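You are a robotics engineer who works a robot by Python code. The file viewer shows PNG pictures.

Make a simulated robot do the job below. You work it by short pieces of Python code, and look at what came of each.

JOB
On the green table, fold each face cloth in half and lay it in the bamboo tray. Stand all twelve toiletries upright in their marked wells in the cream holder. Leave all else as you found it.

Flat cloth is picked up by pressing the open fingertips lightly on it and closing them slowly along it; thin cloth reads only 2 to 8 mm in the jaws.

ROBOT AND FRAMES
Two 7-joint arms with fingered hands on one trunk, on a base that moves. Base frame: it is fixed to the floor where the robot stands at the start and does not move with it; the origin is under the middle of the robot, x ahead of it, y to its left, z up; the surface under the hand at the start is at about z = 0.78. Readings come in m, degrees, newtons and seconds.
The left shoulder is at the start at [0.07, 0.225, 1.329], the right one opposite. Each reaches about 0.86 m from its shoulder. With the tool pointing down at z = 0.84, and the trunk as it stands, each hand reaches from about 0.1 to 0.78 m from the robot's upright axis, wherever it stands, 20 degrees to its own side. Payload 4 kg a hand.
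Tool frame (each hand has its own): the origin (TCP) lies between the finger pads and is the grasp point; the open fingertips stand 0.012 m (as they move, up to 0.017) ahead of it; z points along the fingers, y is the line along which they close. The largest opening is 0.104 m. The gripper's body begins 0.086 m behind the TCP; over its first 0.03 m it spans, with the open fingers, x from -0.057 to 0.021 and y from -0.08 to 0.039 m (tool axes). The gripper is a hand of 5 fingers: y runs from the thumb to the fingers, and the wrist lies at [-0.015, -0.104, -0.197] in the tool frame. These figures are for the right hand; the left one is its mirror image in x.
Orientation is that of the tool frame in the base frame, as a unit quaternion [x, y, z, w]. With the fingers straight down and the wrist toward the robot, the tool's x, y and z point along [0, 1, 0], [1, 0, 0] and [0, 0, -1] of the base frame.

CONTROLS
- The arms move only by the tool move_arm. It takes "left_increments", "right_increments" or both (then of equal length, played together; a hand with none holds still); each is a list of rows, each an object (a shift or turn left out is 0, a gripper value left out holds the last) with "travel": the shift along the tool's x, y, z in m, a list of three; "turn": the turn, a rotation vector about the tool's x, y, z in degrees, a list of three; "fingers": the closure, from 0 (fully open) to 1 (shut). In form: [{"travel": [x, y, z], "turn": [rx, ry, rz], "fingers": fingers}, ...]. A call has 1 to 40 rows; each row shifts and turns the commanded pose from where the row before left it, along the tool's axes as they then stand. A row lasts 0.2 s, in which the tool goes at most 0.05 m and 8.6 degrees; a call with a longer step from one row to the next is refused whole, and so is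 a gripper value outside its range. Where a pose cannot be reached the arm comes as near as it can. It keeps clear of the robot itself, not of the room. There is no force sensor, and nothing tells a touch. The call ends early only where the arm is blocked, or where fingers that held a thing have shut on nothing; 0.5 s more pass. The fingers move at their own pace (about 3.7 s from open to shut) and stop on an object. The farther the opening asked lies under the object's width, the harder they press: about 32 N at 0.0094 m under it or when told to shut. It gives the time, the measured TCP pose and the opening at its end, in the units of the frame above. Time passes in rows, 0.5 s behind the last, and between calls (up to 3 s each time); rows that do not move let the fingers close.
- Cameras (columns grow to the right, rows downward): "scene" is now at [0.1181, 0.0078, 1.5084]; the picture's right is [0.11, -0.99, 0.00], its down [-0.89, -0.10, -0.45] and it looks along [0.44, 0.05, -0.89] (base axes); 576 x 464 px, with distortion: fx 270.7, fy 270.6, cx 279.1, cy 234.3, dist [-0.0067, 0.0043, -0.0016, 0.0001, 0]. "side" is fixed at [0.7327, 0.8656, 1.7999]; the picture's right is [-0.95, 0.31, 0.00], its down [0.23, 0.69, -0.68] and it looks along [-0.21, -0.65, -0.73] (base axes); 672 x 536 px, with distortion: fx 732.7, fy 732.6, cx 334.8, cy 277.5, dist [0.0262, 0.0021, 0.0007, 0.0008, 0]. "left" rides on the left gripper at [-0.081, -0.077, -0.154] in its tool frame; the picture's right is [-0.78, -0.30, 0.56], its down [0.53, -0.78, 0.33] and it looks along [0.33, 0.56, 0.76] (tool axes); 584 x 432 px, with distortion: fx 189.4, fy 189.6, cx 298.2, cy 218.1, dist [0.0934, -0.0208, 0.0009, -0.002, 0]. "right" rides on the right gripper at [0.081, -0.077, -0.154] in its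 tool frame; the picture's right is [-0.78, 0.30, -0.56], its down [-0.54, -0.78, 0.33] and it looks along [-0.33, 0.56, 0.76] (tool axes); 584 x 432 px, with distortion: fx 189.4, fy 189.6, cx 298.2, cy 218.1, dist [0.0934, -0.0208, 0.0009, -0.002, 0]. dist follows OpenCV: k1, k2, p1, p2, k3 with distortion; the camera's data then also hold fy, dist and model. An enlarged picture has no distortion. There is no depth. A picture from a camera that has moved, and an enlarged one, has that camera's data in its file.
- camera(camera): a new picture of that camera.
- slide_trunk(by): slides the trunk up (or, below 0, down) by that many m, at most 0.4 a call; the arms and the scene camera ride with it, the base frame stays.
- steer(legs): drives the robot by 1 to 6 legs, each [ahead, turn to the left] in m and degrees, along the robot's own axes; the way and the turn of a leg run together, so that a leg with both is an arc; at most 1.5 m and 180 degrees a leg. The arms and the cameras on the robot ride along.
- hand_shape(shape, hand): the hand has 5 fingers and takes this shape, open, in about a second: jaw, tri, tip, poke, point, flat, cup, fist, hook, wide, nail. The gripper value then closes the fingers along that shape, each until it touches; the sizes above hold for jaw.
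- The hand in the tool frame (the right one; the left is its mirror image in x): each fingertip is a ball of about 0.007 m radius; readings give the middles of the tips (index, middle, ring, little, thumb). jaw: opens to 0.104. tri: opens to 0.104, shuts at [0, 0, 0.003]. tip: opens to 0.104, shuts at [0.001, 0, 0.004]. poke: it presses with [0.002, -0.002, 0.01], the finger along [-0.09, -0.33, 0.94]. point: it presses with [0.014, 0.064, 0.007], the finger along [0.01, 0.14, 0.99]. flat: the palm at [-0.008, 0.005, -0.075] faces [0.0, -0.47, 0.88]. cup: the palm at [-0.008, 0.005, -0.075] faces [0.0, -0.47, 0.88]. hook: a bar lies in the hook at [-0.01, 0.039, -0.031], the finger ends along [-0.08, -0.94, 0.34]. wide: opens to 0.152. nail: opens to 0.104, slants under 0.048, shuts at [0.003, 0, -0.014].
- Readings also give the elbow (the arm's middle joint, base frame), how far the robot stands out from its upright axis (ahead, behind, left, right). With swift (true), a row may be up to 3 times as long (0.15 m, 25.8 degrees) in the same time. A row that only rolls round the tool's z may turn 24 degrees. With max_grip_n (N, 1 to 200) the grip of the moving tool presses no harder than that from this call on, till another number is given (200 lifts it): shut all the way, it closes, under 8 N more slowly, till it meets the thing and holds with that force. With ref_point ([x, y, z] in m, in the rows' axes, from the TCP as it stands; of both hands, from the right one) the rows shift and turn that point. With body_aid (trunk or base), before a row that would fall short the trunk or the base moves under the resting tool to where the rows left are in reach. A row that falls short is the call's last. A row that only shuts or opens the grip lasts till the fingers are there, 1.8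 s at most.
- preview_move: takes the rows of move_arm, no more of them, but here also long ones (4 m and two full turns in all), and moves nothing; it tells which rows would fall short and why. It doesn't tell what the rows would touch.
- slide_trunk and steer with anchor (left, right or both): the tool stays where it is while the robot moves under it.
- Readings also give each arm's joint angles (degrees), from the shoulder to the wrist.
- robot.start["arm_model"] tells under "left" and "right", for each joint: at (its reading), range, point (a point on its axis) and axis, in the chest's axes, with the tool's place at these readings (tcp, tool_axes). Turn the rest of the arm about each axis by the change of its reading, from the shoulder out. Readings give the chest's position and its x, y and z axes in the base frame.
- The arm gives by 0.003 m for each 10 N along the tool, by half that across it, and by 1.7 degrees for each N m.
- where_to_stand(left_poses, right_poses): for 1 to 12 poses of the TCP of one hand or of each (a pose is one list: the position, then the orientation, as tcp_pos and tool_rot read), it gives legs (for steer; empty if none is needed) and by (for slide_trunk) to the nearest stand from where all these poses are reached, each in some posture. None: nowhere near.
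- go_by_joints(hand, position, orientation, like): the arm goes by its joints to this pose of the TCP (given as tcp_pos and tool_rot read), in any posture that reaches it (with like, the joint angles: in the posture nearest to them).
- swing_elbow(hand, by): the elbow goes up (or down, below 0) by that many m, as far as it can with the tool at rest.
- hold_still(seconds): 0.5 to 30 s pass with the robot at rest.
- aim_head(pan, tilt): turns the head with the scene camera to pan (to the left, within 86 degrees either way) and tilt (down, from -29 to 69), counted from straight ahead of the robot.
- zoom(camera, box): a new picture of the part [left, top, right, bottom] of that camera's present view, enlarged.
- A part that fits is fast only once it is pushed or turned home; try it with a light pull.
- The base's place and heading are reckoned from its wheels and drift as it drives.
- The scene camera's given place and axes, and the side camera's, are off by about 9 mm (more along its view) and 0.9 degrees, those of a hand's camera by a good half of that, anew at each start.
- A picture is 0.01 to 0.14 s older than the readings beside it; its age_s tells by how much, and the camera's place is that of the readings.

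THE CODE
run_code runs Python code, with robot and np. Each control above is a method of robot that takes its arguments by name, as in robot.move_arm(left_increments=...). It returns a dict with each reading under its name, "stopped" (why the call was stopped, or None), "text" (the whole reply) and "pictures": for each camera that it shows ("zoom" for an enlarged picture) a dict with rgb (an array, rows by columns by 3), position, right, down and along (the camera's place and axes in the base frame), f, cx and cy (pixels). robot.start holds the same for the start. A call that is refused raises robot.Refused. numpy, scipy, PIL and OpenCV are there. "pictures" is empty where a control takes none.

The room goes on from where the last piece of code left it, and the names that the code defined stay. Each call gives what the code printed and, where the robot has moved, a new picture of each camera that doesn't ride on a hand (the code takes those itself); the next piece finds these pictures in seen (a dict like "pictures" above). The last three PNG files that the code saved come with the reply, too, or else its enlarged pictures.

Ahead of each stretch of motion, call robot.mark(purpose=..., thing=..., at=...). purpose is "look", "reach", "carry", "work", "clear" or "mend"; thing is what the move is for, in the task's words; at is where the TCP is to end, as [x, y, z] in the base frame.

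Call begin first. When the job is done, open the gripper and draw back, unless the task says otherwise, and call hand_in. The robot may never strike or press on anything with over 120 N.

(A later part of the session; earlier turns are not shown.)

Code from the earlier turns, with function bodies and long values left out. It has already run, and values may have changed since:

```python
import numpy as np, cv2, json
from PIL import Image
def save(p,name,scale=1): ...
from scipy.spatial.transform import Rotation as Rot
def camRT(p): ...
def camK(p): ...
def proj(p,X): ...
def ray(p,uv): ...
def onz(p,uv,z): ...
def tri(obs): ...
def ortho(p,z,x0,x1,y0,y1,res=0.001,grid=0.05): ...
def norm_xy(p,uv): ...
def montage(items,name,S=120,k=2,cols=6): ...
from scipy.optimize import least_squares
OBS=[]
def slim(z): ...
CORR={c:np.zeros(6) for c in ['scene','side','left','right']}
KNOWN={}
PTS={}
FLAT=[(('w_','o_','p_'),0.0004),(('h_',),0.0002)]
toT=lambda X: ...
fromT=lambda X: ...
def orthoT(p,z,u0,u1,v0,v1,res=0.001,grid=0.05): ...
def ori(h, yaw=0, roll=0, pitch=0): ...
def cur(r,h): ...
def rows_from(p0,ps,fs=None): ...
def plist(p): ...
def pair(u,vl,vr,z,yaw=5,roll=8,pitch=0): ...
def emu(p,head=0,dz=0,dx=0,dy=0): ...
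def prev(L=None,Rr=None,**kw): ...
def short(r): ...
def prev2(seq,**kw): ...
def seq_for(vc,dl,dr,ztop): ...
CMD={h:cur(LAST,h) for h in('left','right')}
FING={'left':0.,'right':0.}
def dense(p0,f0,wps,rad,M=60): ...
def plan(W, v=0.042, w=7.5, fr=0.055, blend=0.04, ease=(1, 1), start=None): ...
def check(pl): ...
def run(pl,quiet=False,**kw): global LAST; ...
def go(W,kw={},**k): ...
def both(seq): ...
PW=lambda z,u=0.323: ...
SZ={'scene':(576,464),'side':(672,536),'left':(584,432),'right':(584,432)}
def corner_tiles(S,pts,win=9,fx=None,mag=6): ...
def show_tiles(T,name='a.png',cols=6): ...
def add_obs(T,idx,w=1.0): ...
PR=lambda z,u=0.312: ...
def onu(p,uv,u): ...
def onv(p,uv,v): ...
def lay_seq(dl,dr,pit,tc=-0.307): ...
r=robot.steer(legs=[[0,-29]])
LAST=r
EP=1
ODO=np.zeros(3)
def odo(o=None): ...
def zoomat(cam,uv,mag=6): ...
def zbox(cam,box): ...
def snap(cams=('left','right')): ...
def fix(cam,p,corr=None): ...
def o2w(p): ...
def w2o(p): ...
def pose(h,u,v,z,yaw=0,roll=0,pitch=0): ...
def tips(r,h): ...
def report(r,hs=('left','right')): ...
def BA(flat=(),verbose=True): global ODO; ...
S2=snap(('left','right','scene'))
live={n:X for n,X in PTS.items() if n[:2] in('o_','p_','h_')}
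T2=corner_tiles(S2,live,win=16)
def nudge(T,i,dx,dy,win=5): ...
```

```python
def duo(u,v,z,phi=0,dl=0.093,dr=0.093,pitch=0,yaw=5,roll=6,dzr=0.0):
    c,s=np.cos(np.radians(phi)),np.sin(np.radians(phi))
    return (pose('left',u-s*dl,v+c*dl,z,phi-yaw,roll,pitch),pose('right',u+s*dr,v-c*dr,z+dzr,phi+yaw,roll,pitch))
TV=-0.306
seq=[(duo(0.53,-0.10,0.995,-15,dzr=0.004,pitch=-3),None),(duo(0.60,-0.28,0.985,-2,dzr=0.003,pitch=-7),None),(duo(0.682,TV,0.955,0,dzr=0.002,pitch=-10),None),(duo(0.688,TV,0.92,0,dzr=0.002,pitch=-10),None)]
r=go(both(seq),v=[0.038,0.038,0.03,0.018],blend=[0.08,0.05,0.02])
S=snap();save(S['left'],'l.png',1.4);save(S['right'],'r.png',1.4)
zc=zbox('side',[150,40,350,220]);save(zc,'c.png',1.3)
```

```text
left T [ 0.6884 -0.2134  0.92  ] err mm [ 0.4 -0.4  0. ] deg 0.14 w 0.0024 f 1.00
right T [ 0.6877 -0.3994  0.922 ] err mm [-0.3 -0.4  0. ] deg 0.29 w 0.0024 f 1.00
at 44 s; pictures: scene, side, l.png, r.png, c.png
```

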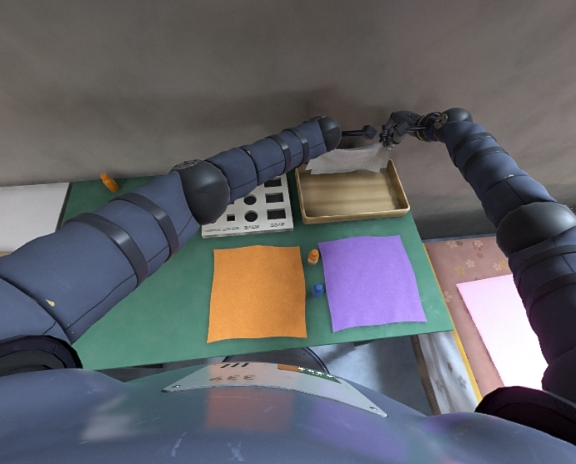

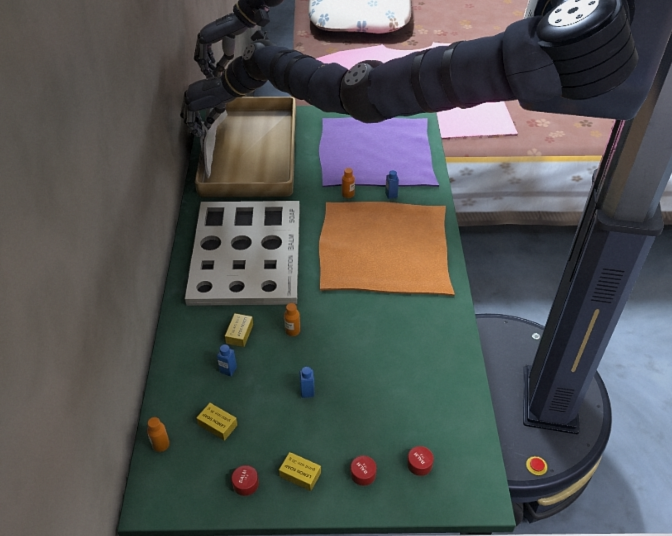

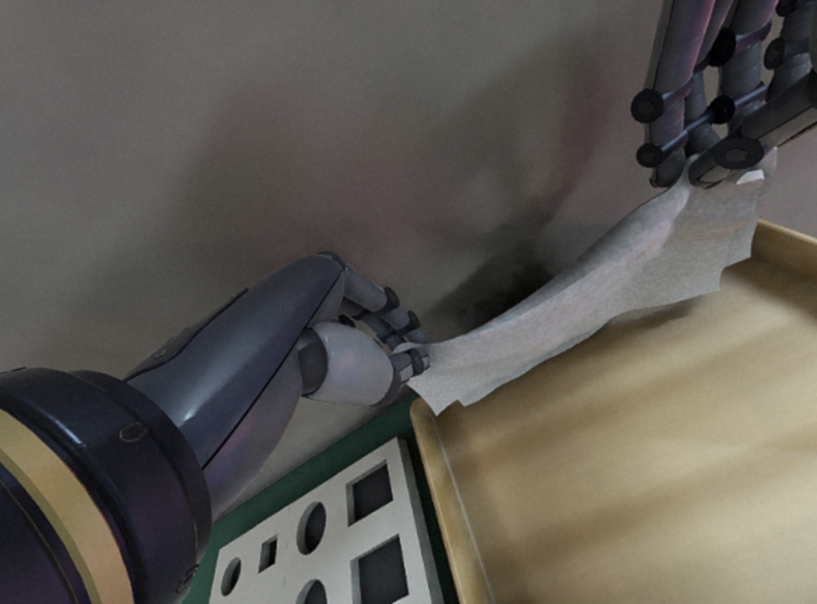

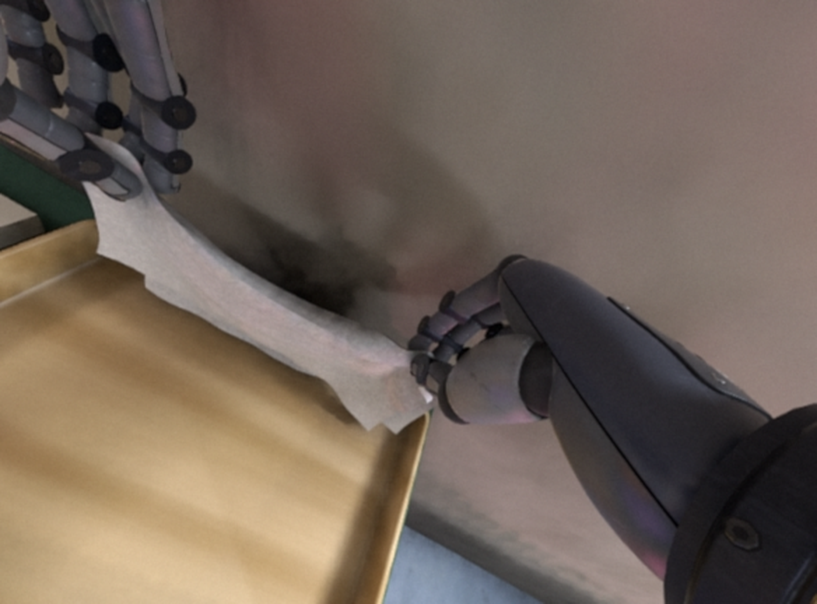

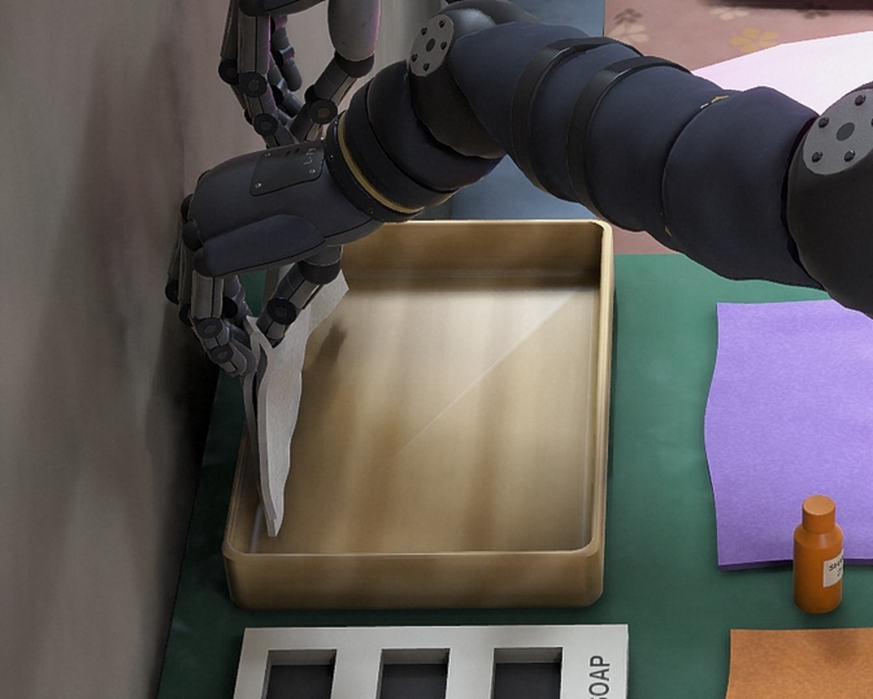

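```python
D=lambda u,z,p=-10:duo(u,TV,z,0,dzr=0.001,pitch=p)
r=go(both([(D(0.682,0.903),None),(D(0.65,0.888),None),(D(0.625,0.865),None)]),v=0.014,blend=0.01)
S=snap();save(S['left'],'l.png',1.4);save(S['right'],'r.png',1.4)
zc=zbox('side',[150,40,350,220]);save(zc,'c.png',1.3)
```

```text
left T [ 0.6257 -0.2136  0.8653] err mm [ 0.7 -0.6  0.3] deg 0.31 w 0.0024 f 1.00
right T [ 0.625  -0.3994  0.8654] err mm [-0.  -0.4 -0.6] deg 0.29 w 0.0024 f 1.00
at 47 s; pictures: scene, side, l.png, r.png, c.png
```

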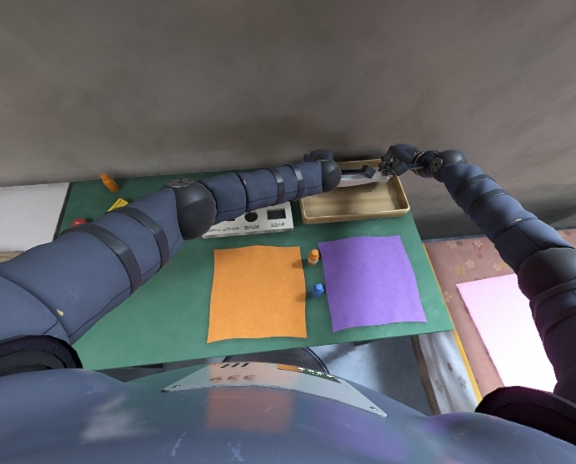

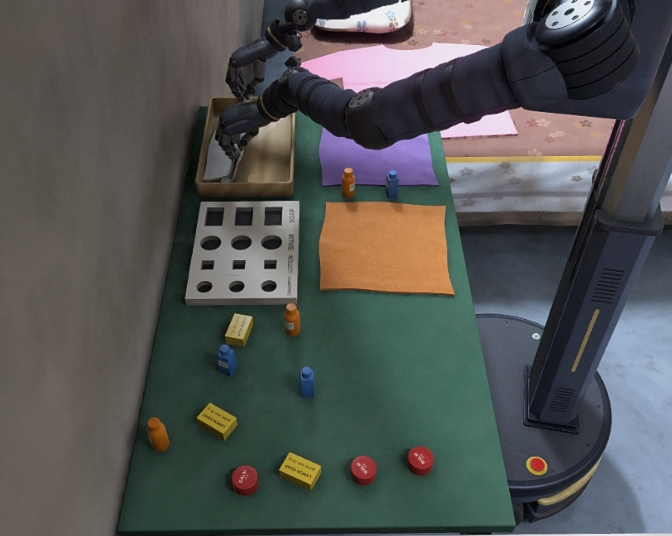

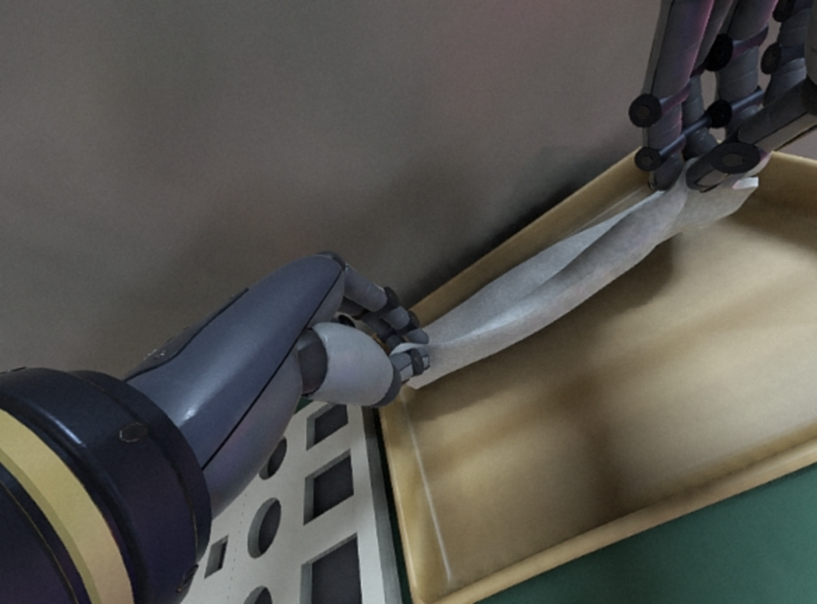

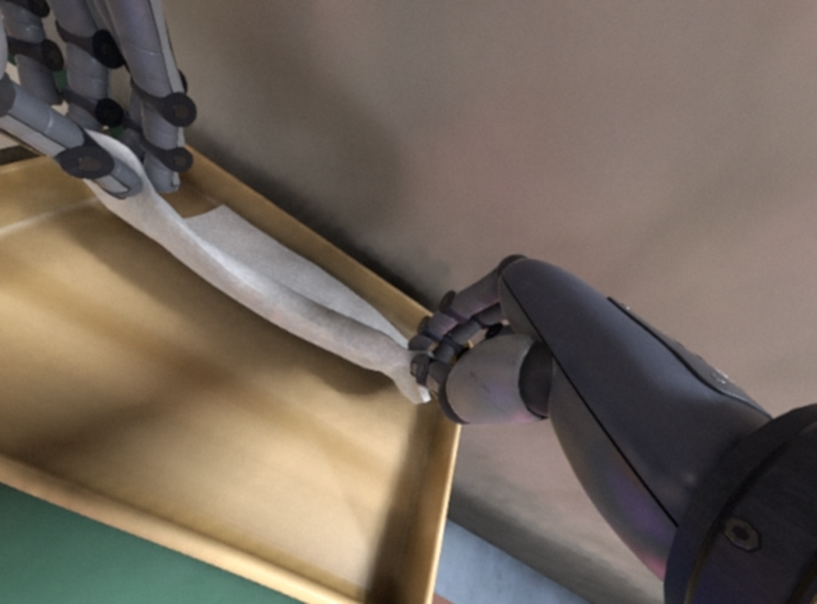

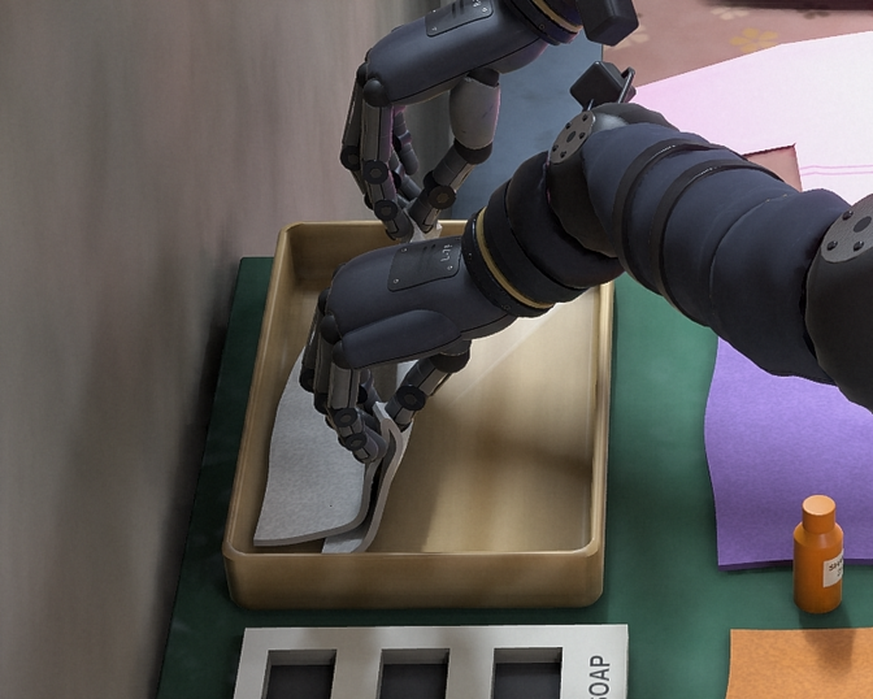

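```python
r=go(both([(D(0.582,0.836,-7),None),(D(0.562,0.812,-4),None)]),v=0.014,blend=0.015)
S=snap();save(S['left'],'l.png',1.4);save(S['right'],'r.png',1.4)
zc=zbox('side',[170,60,330,210]);save(zc,'c.png',1.3)
```

```text
left T [ 0.5623 -0.2139  0.812 ] err mm [ 0.3 -0.9  0. ] deg 0.25 w 0.0024 f 1.00
right T [ 0.562  -0.3997  0.8131] err mm [ 0.  -0.7  0.1] deg 0.21 w 0.0024 f 1.00
at 49 s; pictures: scene, side, l.png, r.png, c.png
```

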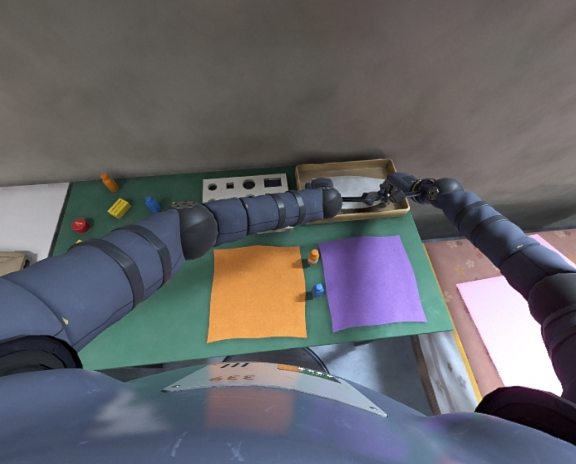

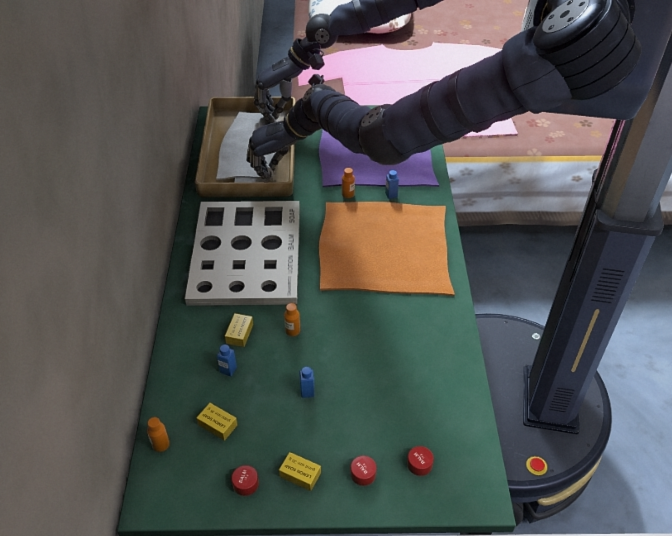

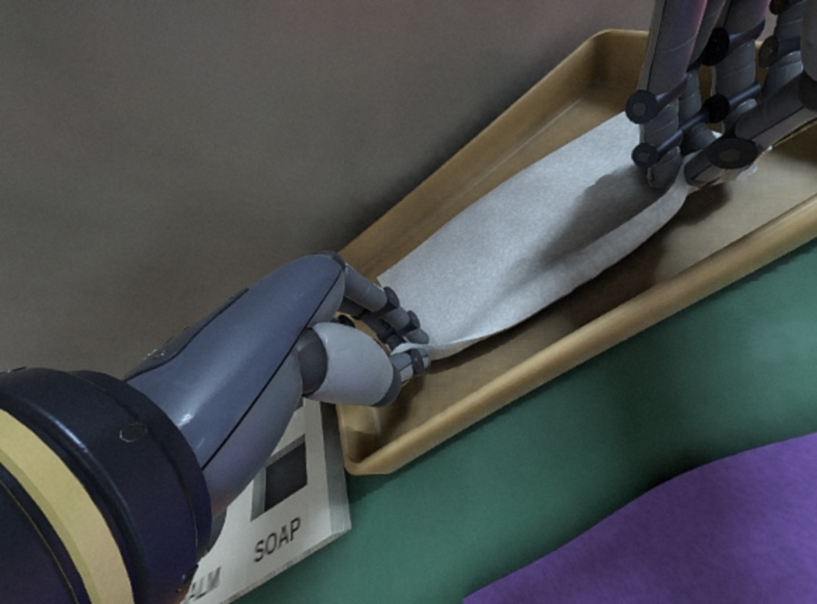

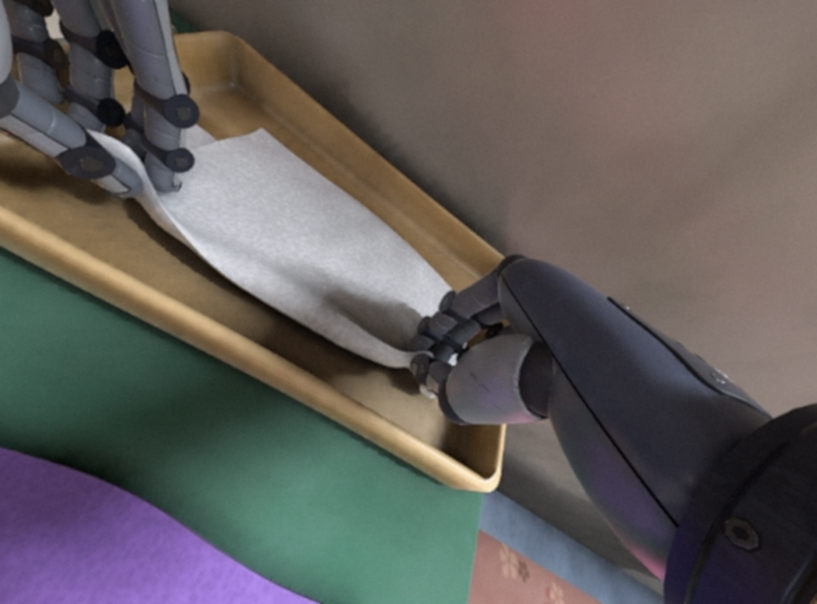

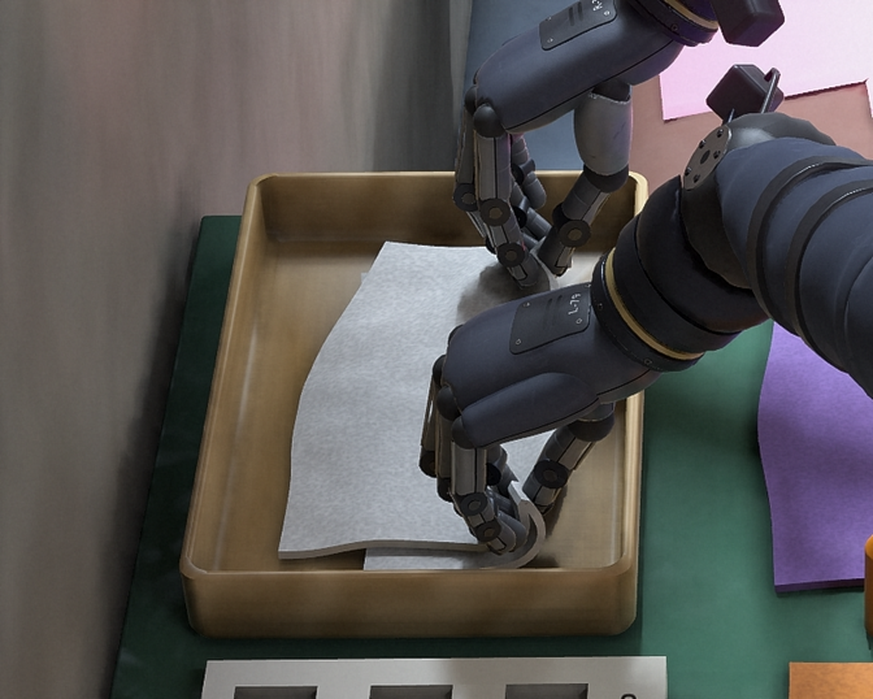

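```python
robot.mark(purpose='clear',thing='white face cloth',at=list(D(0.6,0.85,-4)[0][0]))
r=go(both([(D(0.562,0.813,-4),0.78),(D(0.563,0.835,-3),0.72),(D(0.585,0.852,-1),0.72)]),v=[0.01,0.012,0.02],blend=[0.0,0.012],ease=(0,1))
S=snap();save(S['left'],'l.png',1.4);save(S['right'],'r.png',1.4)
zc=zbox('side',[170,60,330,210]);save(zc,'c.png',1.3)
```

```text
left T [ 0.5857 -0.2134  0.8519] err mm [ 0.7 -0.4 -0.1] deg 0.30 w 0.0292 f 0.72
right T [ 0.5853 -0.3989  0.8532] err mm [0.3 0.1 0.2] deg 0.15 w 0.0292 f 0.72
at 52 s; pictures: scene, side, l.png, r.png, c.png
```

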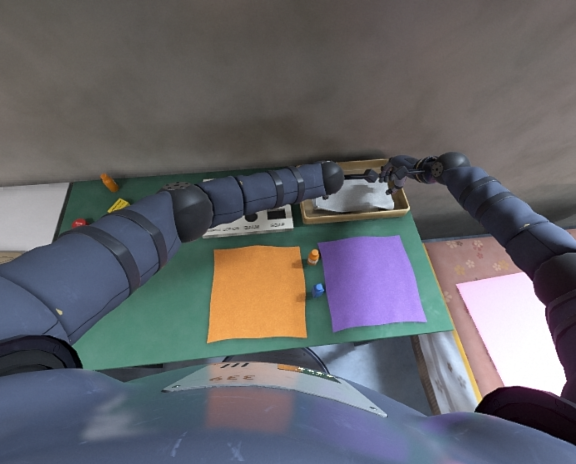

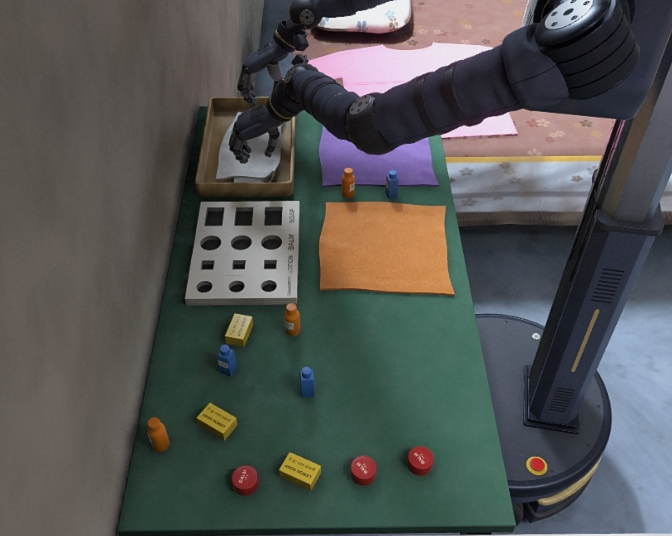

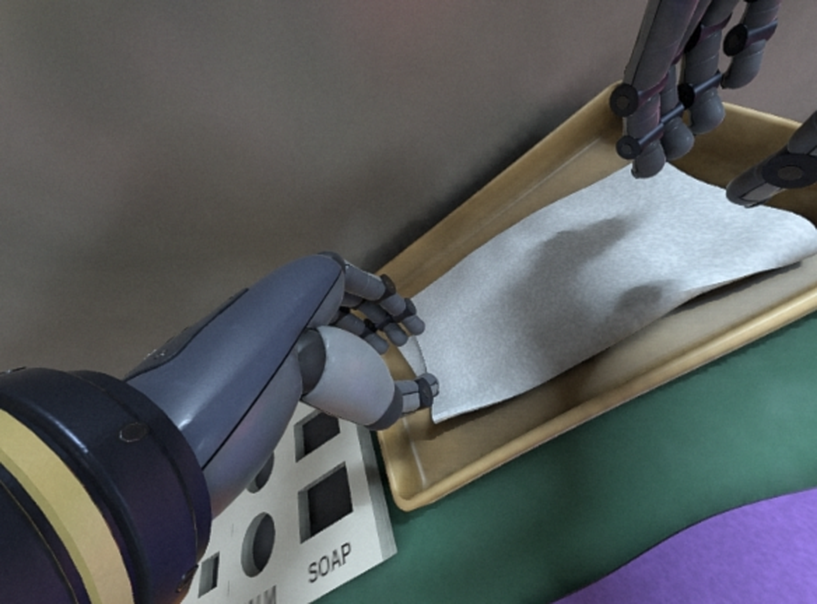

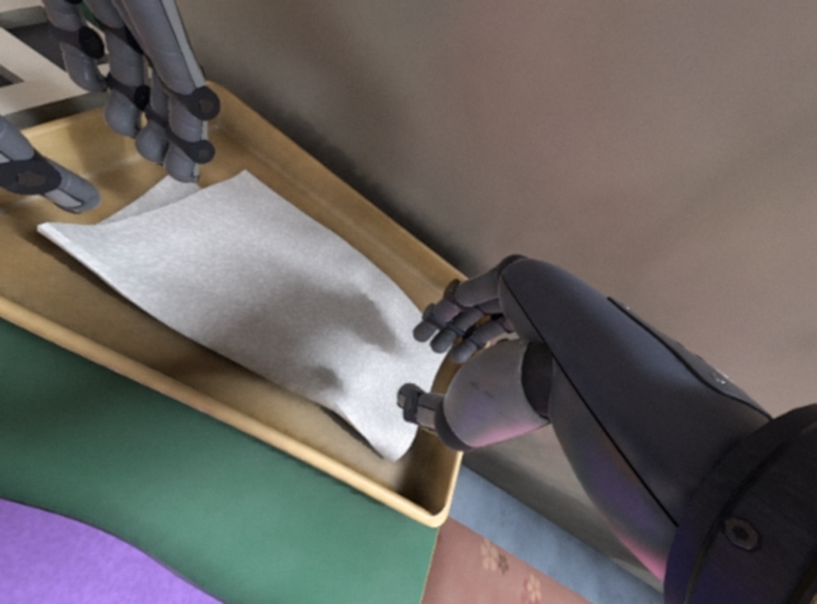

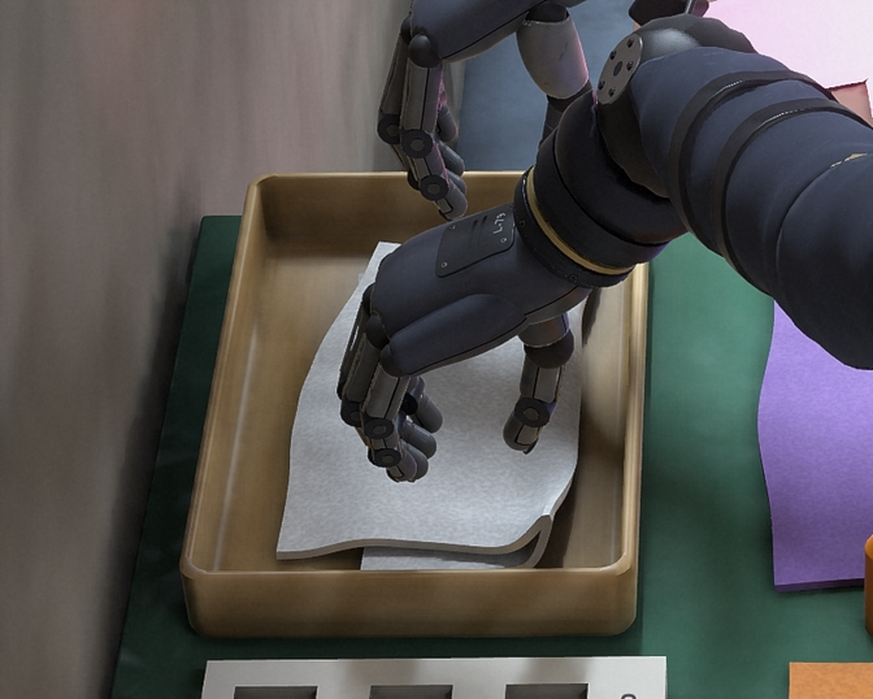

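```python
Cz=fix('side',zc);Lz=fix('left',S['left']);Rz=fix('right',S['right'])
for n,o in dict(topL=[(Cz,np.array((278,551))/1.3),(Rz,np.array((245,170))/1.4)],apexL=[(Cz,np.array((547,516))/1.3),(Rz,np.array((38,227))/1.4),(Lz,np.array((434,420))/1.4)]).items():
    X,e=tri(o);print(n,np.round(toT(X),4),np.round(e,4))
Image.fromarray(np.vstack([np.hstack([orthoT(fix(c,p),0.79,0.5,0.73,-0.48,-0.13,res=0.0005,grid=0.05) for c,p in(('left',S['left']),('right',S['right']))]),np.hstack([orthoT(fix(c,p),0.79,0.5,0.73,-0.48,-0.13,res=0.0005,grid=0.05) for c,p in(('side',zc),('scene',zbox('scene',[280,140,420,240])))])])).save('a.png')
```

```text
topL [ 0.6794 -0.1981  0.7906] [0.0003 0.0003]
apexL [ 0.552  -0.1921  0.8149] [0.0003 0.0008 0.0005]
at 52 s; pictures: a.png
```

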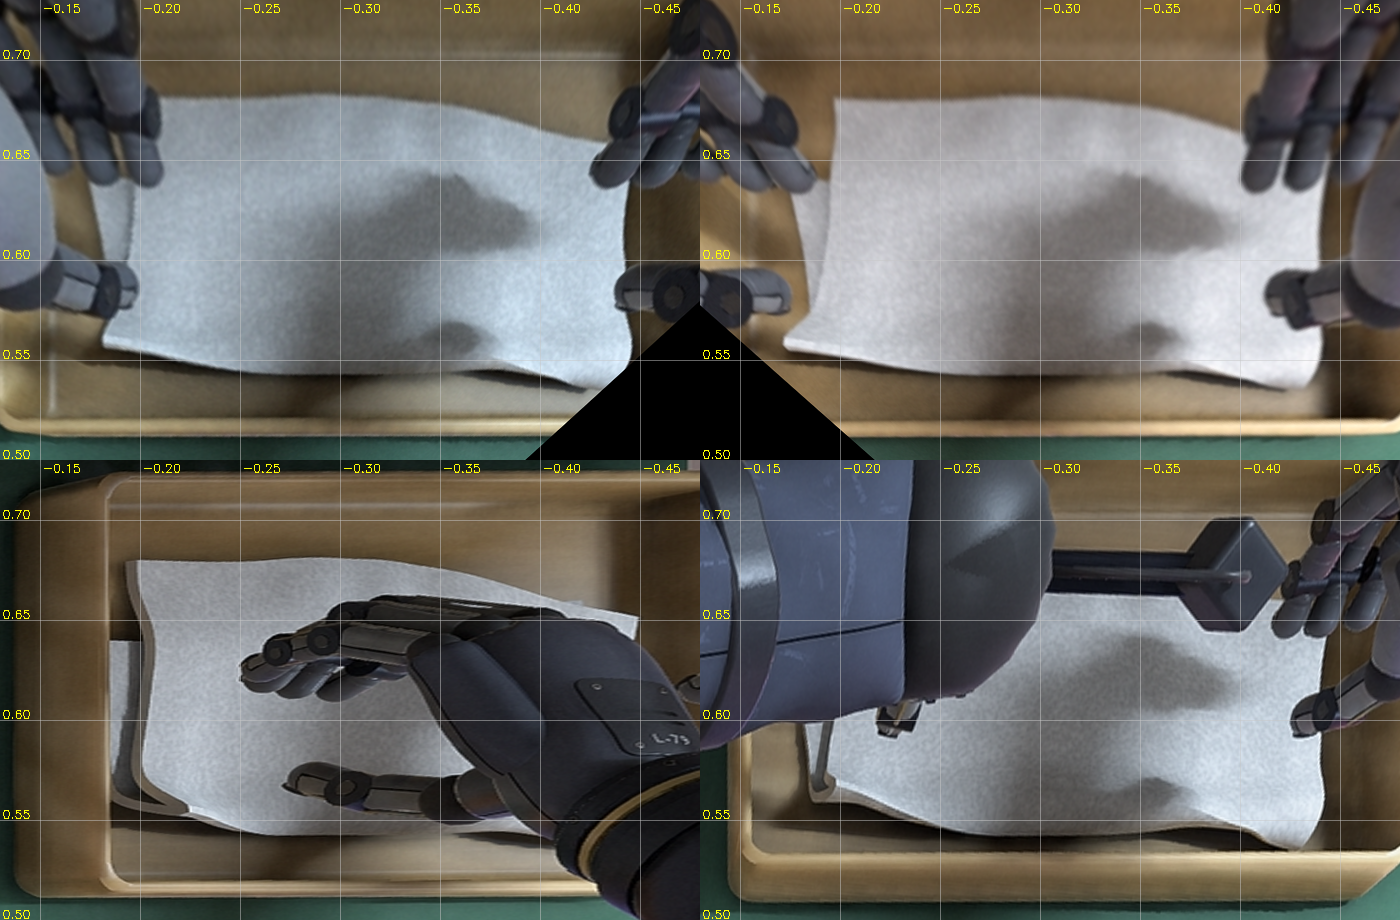

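```python
def two(ul,vl,ur,vr,z,pitch=-1,roll=4,yaw=5): return (pose('left',ul,vl,z,-yaw,roll,pitch),pose('right',ur,vr,z,yaw,roll,pitch))
robot.mark(purpose='mend',thing='white face cloth',at=list(two(0.585,-0.213,0.6,-0.39,0.805)[0][0]))
r=go(both([(two(0.615,-0.226,0.605,-0.407,0.822),0.88),(two(0.615,-0.226,0.605,-0.407,0.8045),0.88),(two(0.60,-0.219,0.607,-0.40,0.8045),0.88)]),v=[0.02,0.008,0.006],blend=[0.008,0.0],ease=(1,0))
S=snap();zc=zbox('side',[170,60,330,210]);save(zc,'c.png',1.3)
def trayview(S,zc,name='a.png',z=0.793):
    Image.fromarray(np.hstack([orthoT(fix(c,p),z,0.5,0.73,-0.48,-0.13,res=0.0005,grid=0.05) for c,p in(('left',S['left']),('right',S['right']))])).save(name)
trayview(S,zc)
```

```text
Traceback (most recent call last):
  File "code37", line 4, in <module>
    r=go(both([(two(0.615,-0.226,0.605,-0.407,0.822),0.88),(two(0.615,-0.226,0.605,-0.407,0.8045),0.88),(two(0.60,-0.219,0.607,-0.40,0.8045),0.88)]),v=[0.02,0.008,0.006],blend=[0.008,0.0],ease=(1,0))
  File "code13", line 73, in go
    if not c.startswith('every row'): raise RuntimeError(c)
                                      ^^^^^^^^^^^^^^^^^^^^^
RuntimeError: left hand would fall short: row 4, 5, 6 (row 4: the arm would meet the robot's body; short by 0.013 m and 0.0 degrees; the last pose is in reach with the trunk moved by -0.1 m; )
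at 52 s; pictures: scene, side
```

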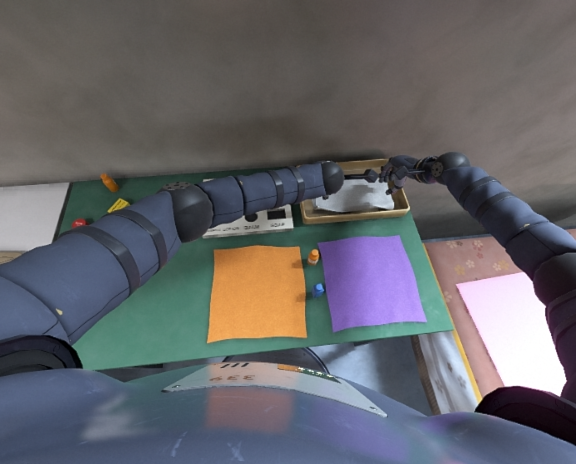

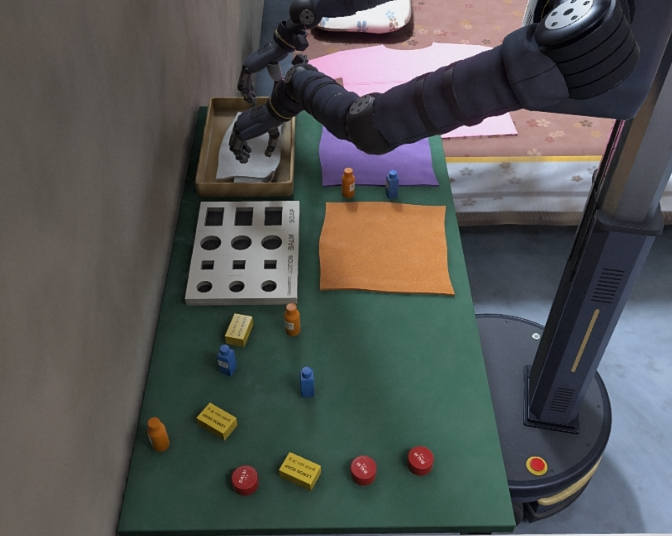

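```python
def two(ul,vl,ur,vr,z): return (pose('left',ul,vl,z,-18,4,-4),pose('right',ur,vr,z,5,4,-3))
def trayview(S,name='a.png',z=0.793):
    Image.fromarray(np.hstack([orthoT(fix(c,p),z,0.5,0.73,-0.48,-0.13,res=0.0005,grid=0.05) for c,p in(('left',S['left']),('right',S['right']))])).save(name)
r=go(both([(two(0.613,-0.226,0.605,-0.407,0.822),0.88),(two(0.613,-0.226,0.605,-0.407,0.8045),0.88),(two(0.598,-0.219,0.607,-0.40,0.8045),0.88)]),v=[0.02,0.008,0.006],blend=[0.008,0.0],ease=(1,0))
S=snap();zc=zbox('side',[170,60,330,210]);save(zc,'c.png',1.3);trayview(S)
```

```text
Traceback (most recent call last):
  File "code38", line 5, in <module>
    r=go(both([(two(0.613,-0.226,0.605,-0.407,0.822),0.88),(two(0.613,-0.226,0.605,-0.407,0.8045),0.88),(two(0.598,-0.219,0.607,-0.40,0.8045),0.88)]),v=[0.02,0.008,0.006],blend=[0.008,0.0],ease=(1,0))
  File "code13", line 73, in go
    if not c.startswith('every row'): raise RuntimeError(c)
                                      ^^^^^^^^^^^^^^^^^^^^^
RuntimeError: left hand would fall short: row 6 (row 6: the arm would meet the robot's body; short by 0.006 m and 0.0 degrees; another posture of the arm reaches the last pose; )
at 52 s; pictures: scene, side
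```

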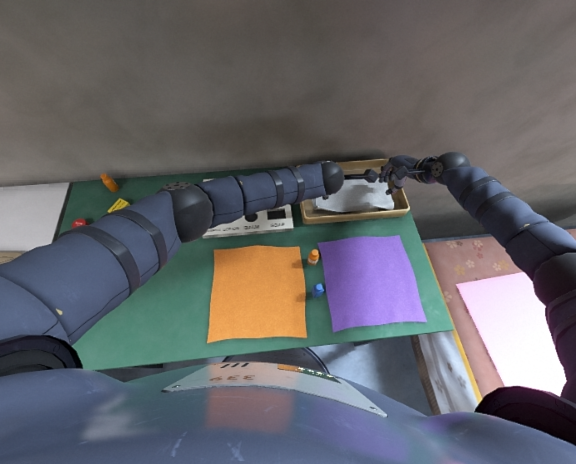

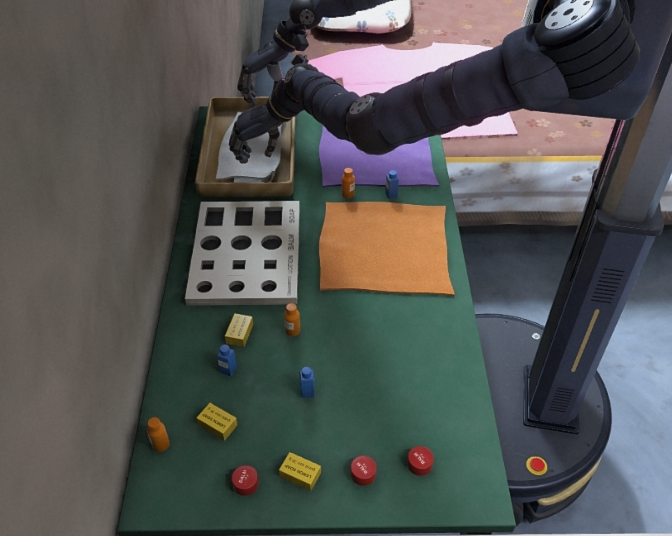

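```python
def two(ul,vl,ur,vr,z): return (pose('left',ul,vl,z,-22,4,-8),pose('right',ur,vr,z,5,4,-3))
r=go(both([(two(0.61,-0.226,0.605,-0.407,0.822),0.88),(two(0.61,-0.226,0.605,-0.407,0.805),0.88),(two(0.595,-0.219,0.607,-0.40,0.805),0.88)]),v=[0.02,0.008,0.006],blend=[0.008,0.0],ease=(1,0))
S=snap();zc=zbox('side',[170,60,330,210]);save(zc,'c.png',1.3);trayview(S)
```

```text
left T [ 0.5957 -0.2196  0.8057] err mm [ 0.7 -0.6  0.7] deg 0.31 w 0.0104 f 0.88
right T [ 0.607  -0.4011  0.8048] err mm [-0.  -1.1 -0.2] deg 0.23 w 0.012 f 0.88
at 54 s; pictures: scene, side, c.png, a.png
```

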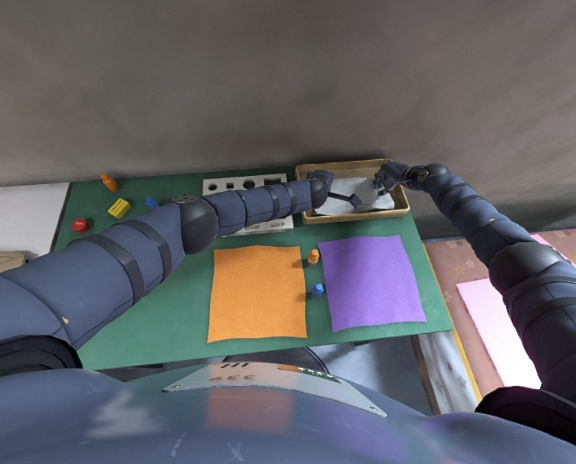

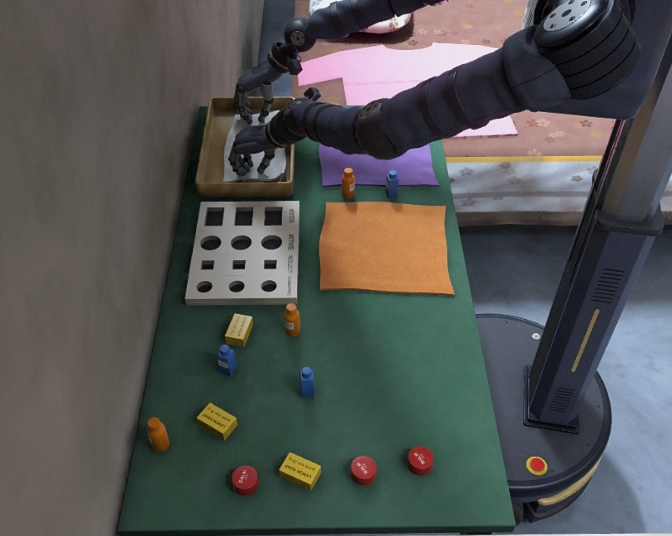

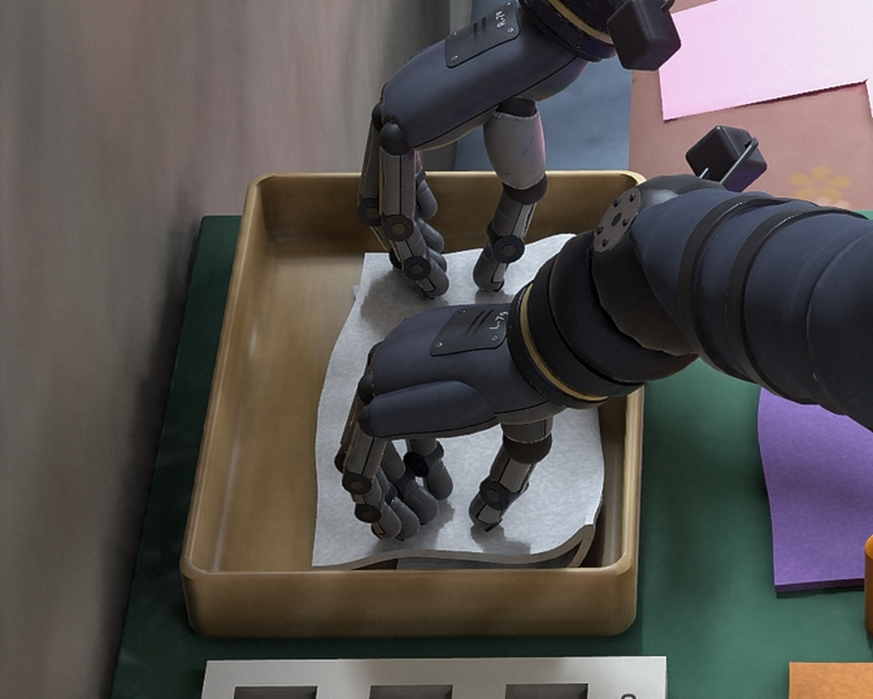

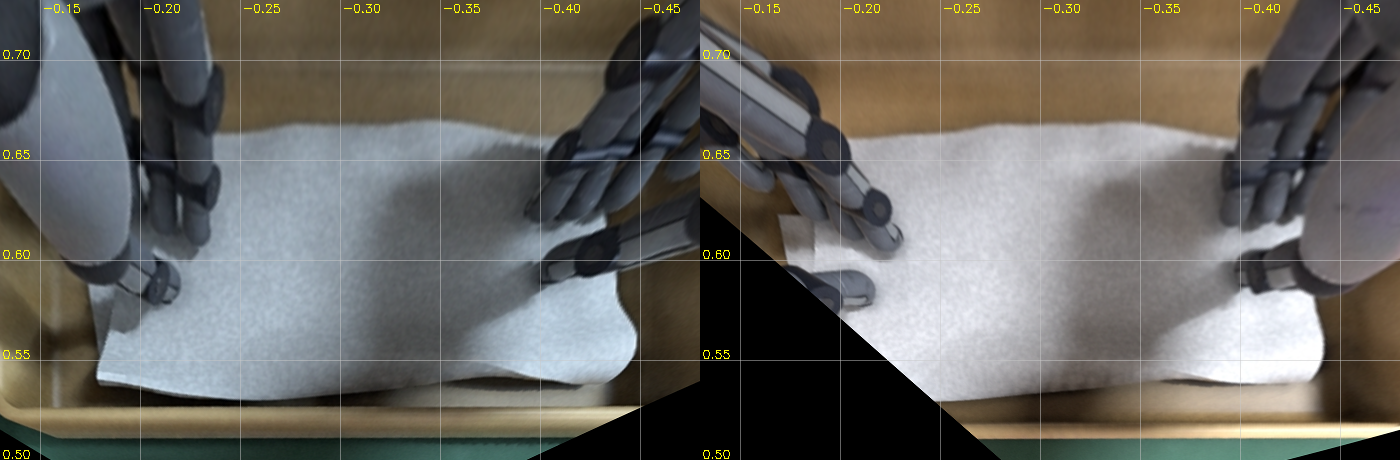

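```python
robot.mark(purpose='mend',thing='white face cloth',at=list(pose('left',0.62,-0.21,0.845)[0]))
r=go({'left':[(pose('left',0.609,-0.223,0.805,-22,4,-8),0.88),(pose('left',0.609,-0.223,0.82,-22,4,-8),0.88),(pose('left',0.615,-0.21,0.85,-14,3,-4),0.68)]},v=[0.007,0.012,0.02],blend=[0,0.006],ease=(0,1))
S=snap();zc=zbox('side',[170,60,330,210]);save(zc,'c.png',1.3);trayview(S,z=0.791)
zr=zbox('right',[40,60,260,230]);save(zr,'b.png',1.5)
```

```text
left T [ 0.6157 -0.211   0.85  ] err mm [ 0.7 -1.   0. ] deg 0.11 w 0.03 f 0.68
at 56 s; pictures: scene, side, c.png, a.png, b.png
```

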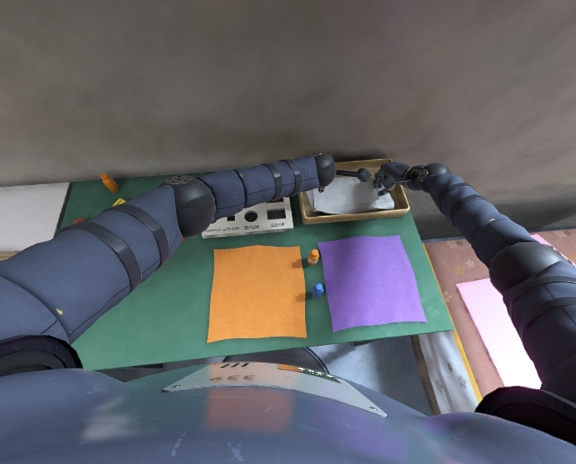

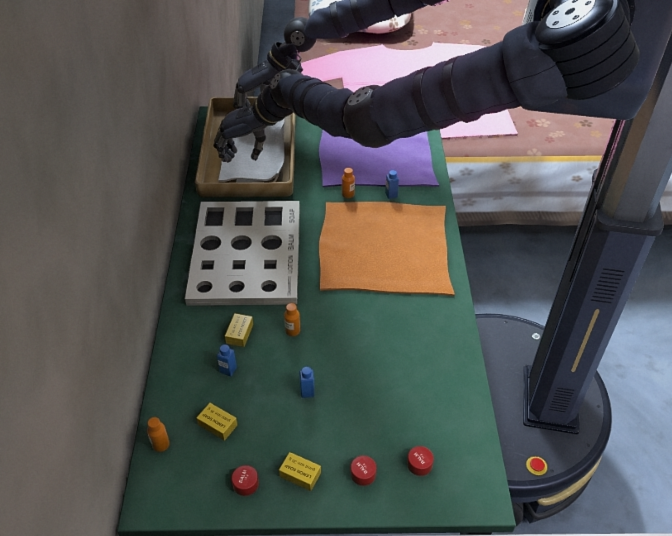

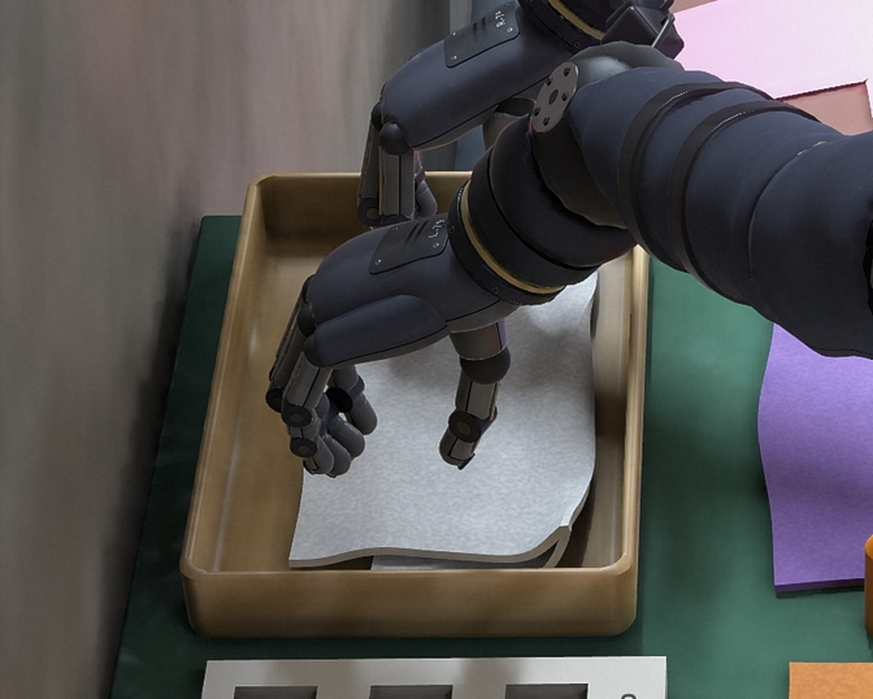

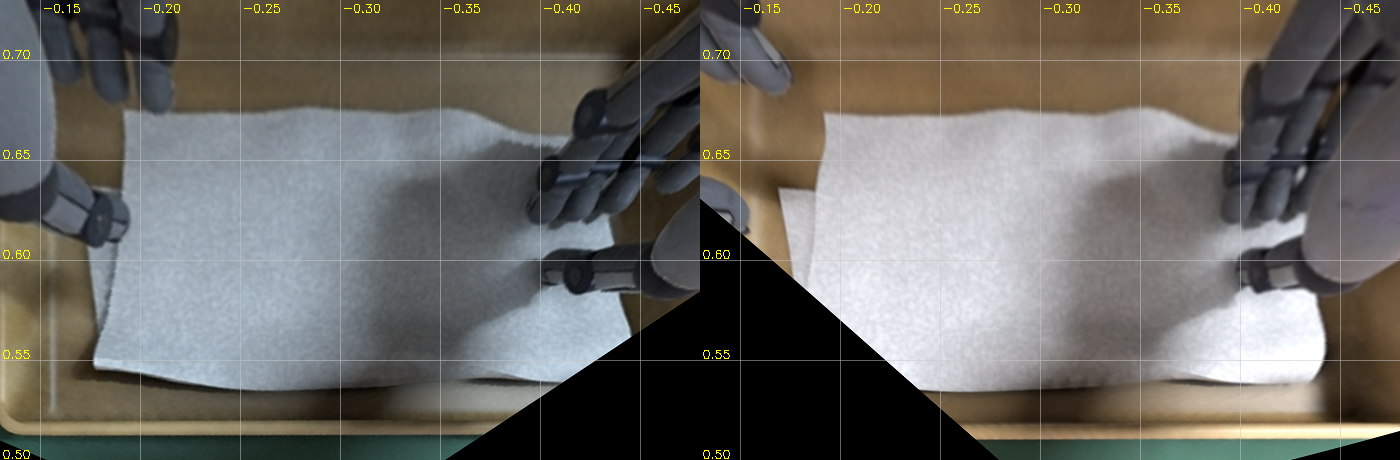

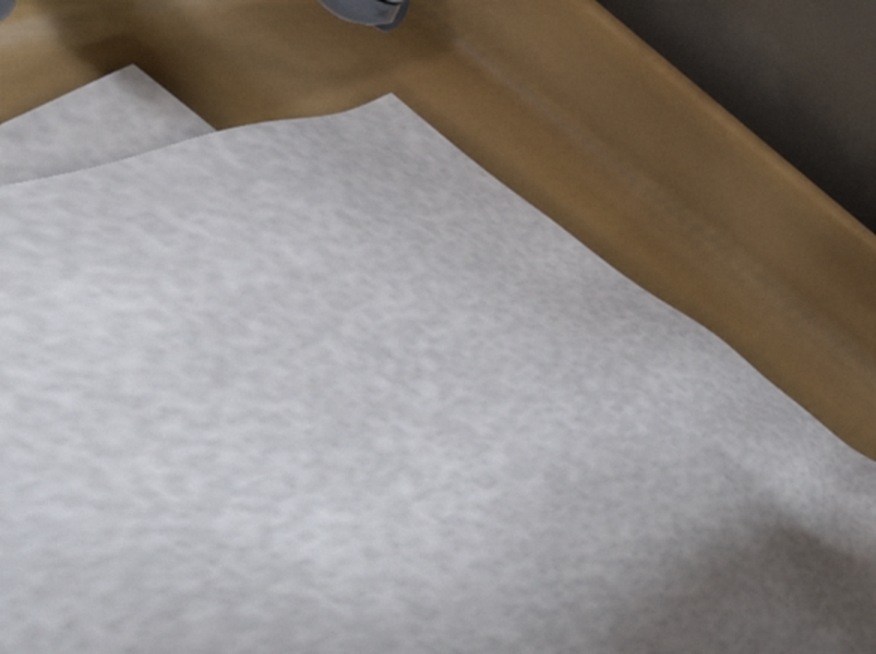

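```python
PF=lambda u,v,z,p=4:pose('right',u,v,z,0,2,p)
W={'left':[(pose('left',0.59,-0.16,0.88,-14,3,-4),0.62),(pose('left',0.52,0.02,0.89,-20,3,-2),0.58),(pose('left',0.52,0.02,0.89,-20,3,-2),0.58),(pose('left',0.52,0.02,0.89,-20,3,-2),0.58)],
   'right':[(pose('right',0.607,-0.40,0.835,4,4,-2),0.84),(PF(0.6465,-0.245,0.835),0.71),(PF(0.6465,-0.222,0.82),0.71),(PF(0.6465,-0.222,0.8022),0.71)]}
robot.mark(purpose='mend',thing='white face cloth',at=list(PF(0.6465,-0.222,0.802)[0]))
r=go(W,v=[0.03,0.04,0.02,0.007],blend=[0.015,0.015,0.006],ease=(1,0))
h='right';print(np.round(toT(tips(r,h))-[0,0,0.007],4))
S=snap();zc=zbox('side',[170,90,310,210]);save(zc,'c.png',1.3);save(S['right'],'r.png',1.6)
```

```text
left T [0.5206 0.0198 0.89  ] err mm [ 0.6 -0.2  0. ] deg 0.39 w 0.0408 f 0.58
right T [ 0.6471 -0.2231  0.8024] err mm [ 0.6 -1.1  0.2] deg 0.27 w 0.0308 f 0.71
[[ 0.6684 -0.2168  0.7902]
 [ 0.6687 -0.2344  0.7895]
 [ 0.6697 -0.2497  0.7911]
 [ 0.6726 -0.2663  0.8043]
 [ 0.6241 -0.2233  0.7937]]
at 58 s; pictures: scene, side, c.png, r.png
```

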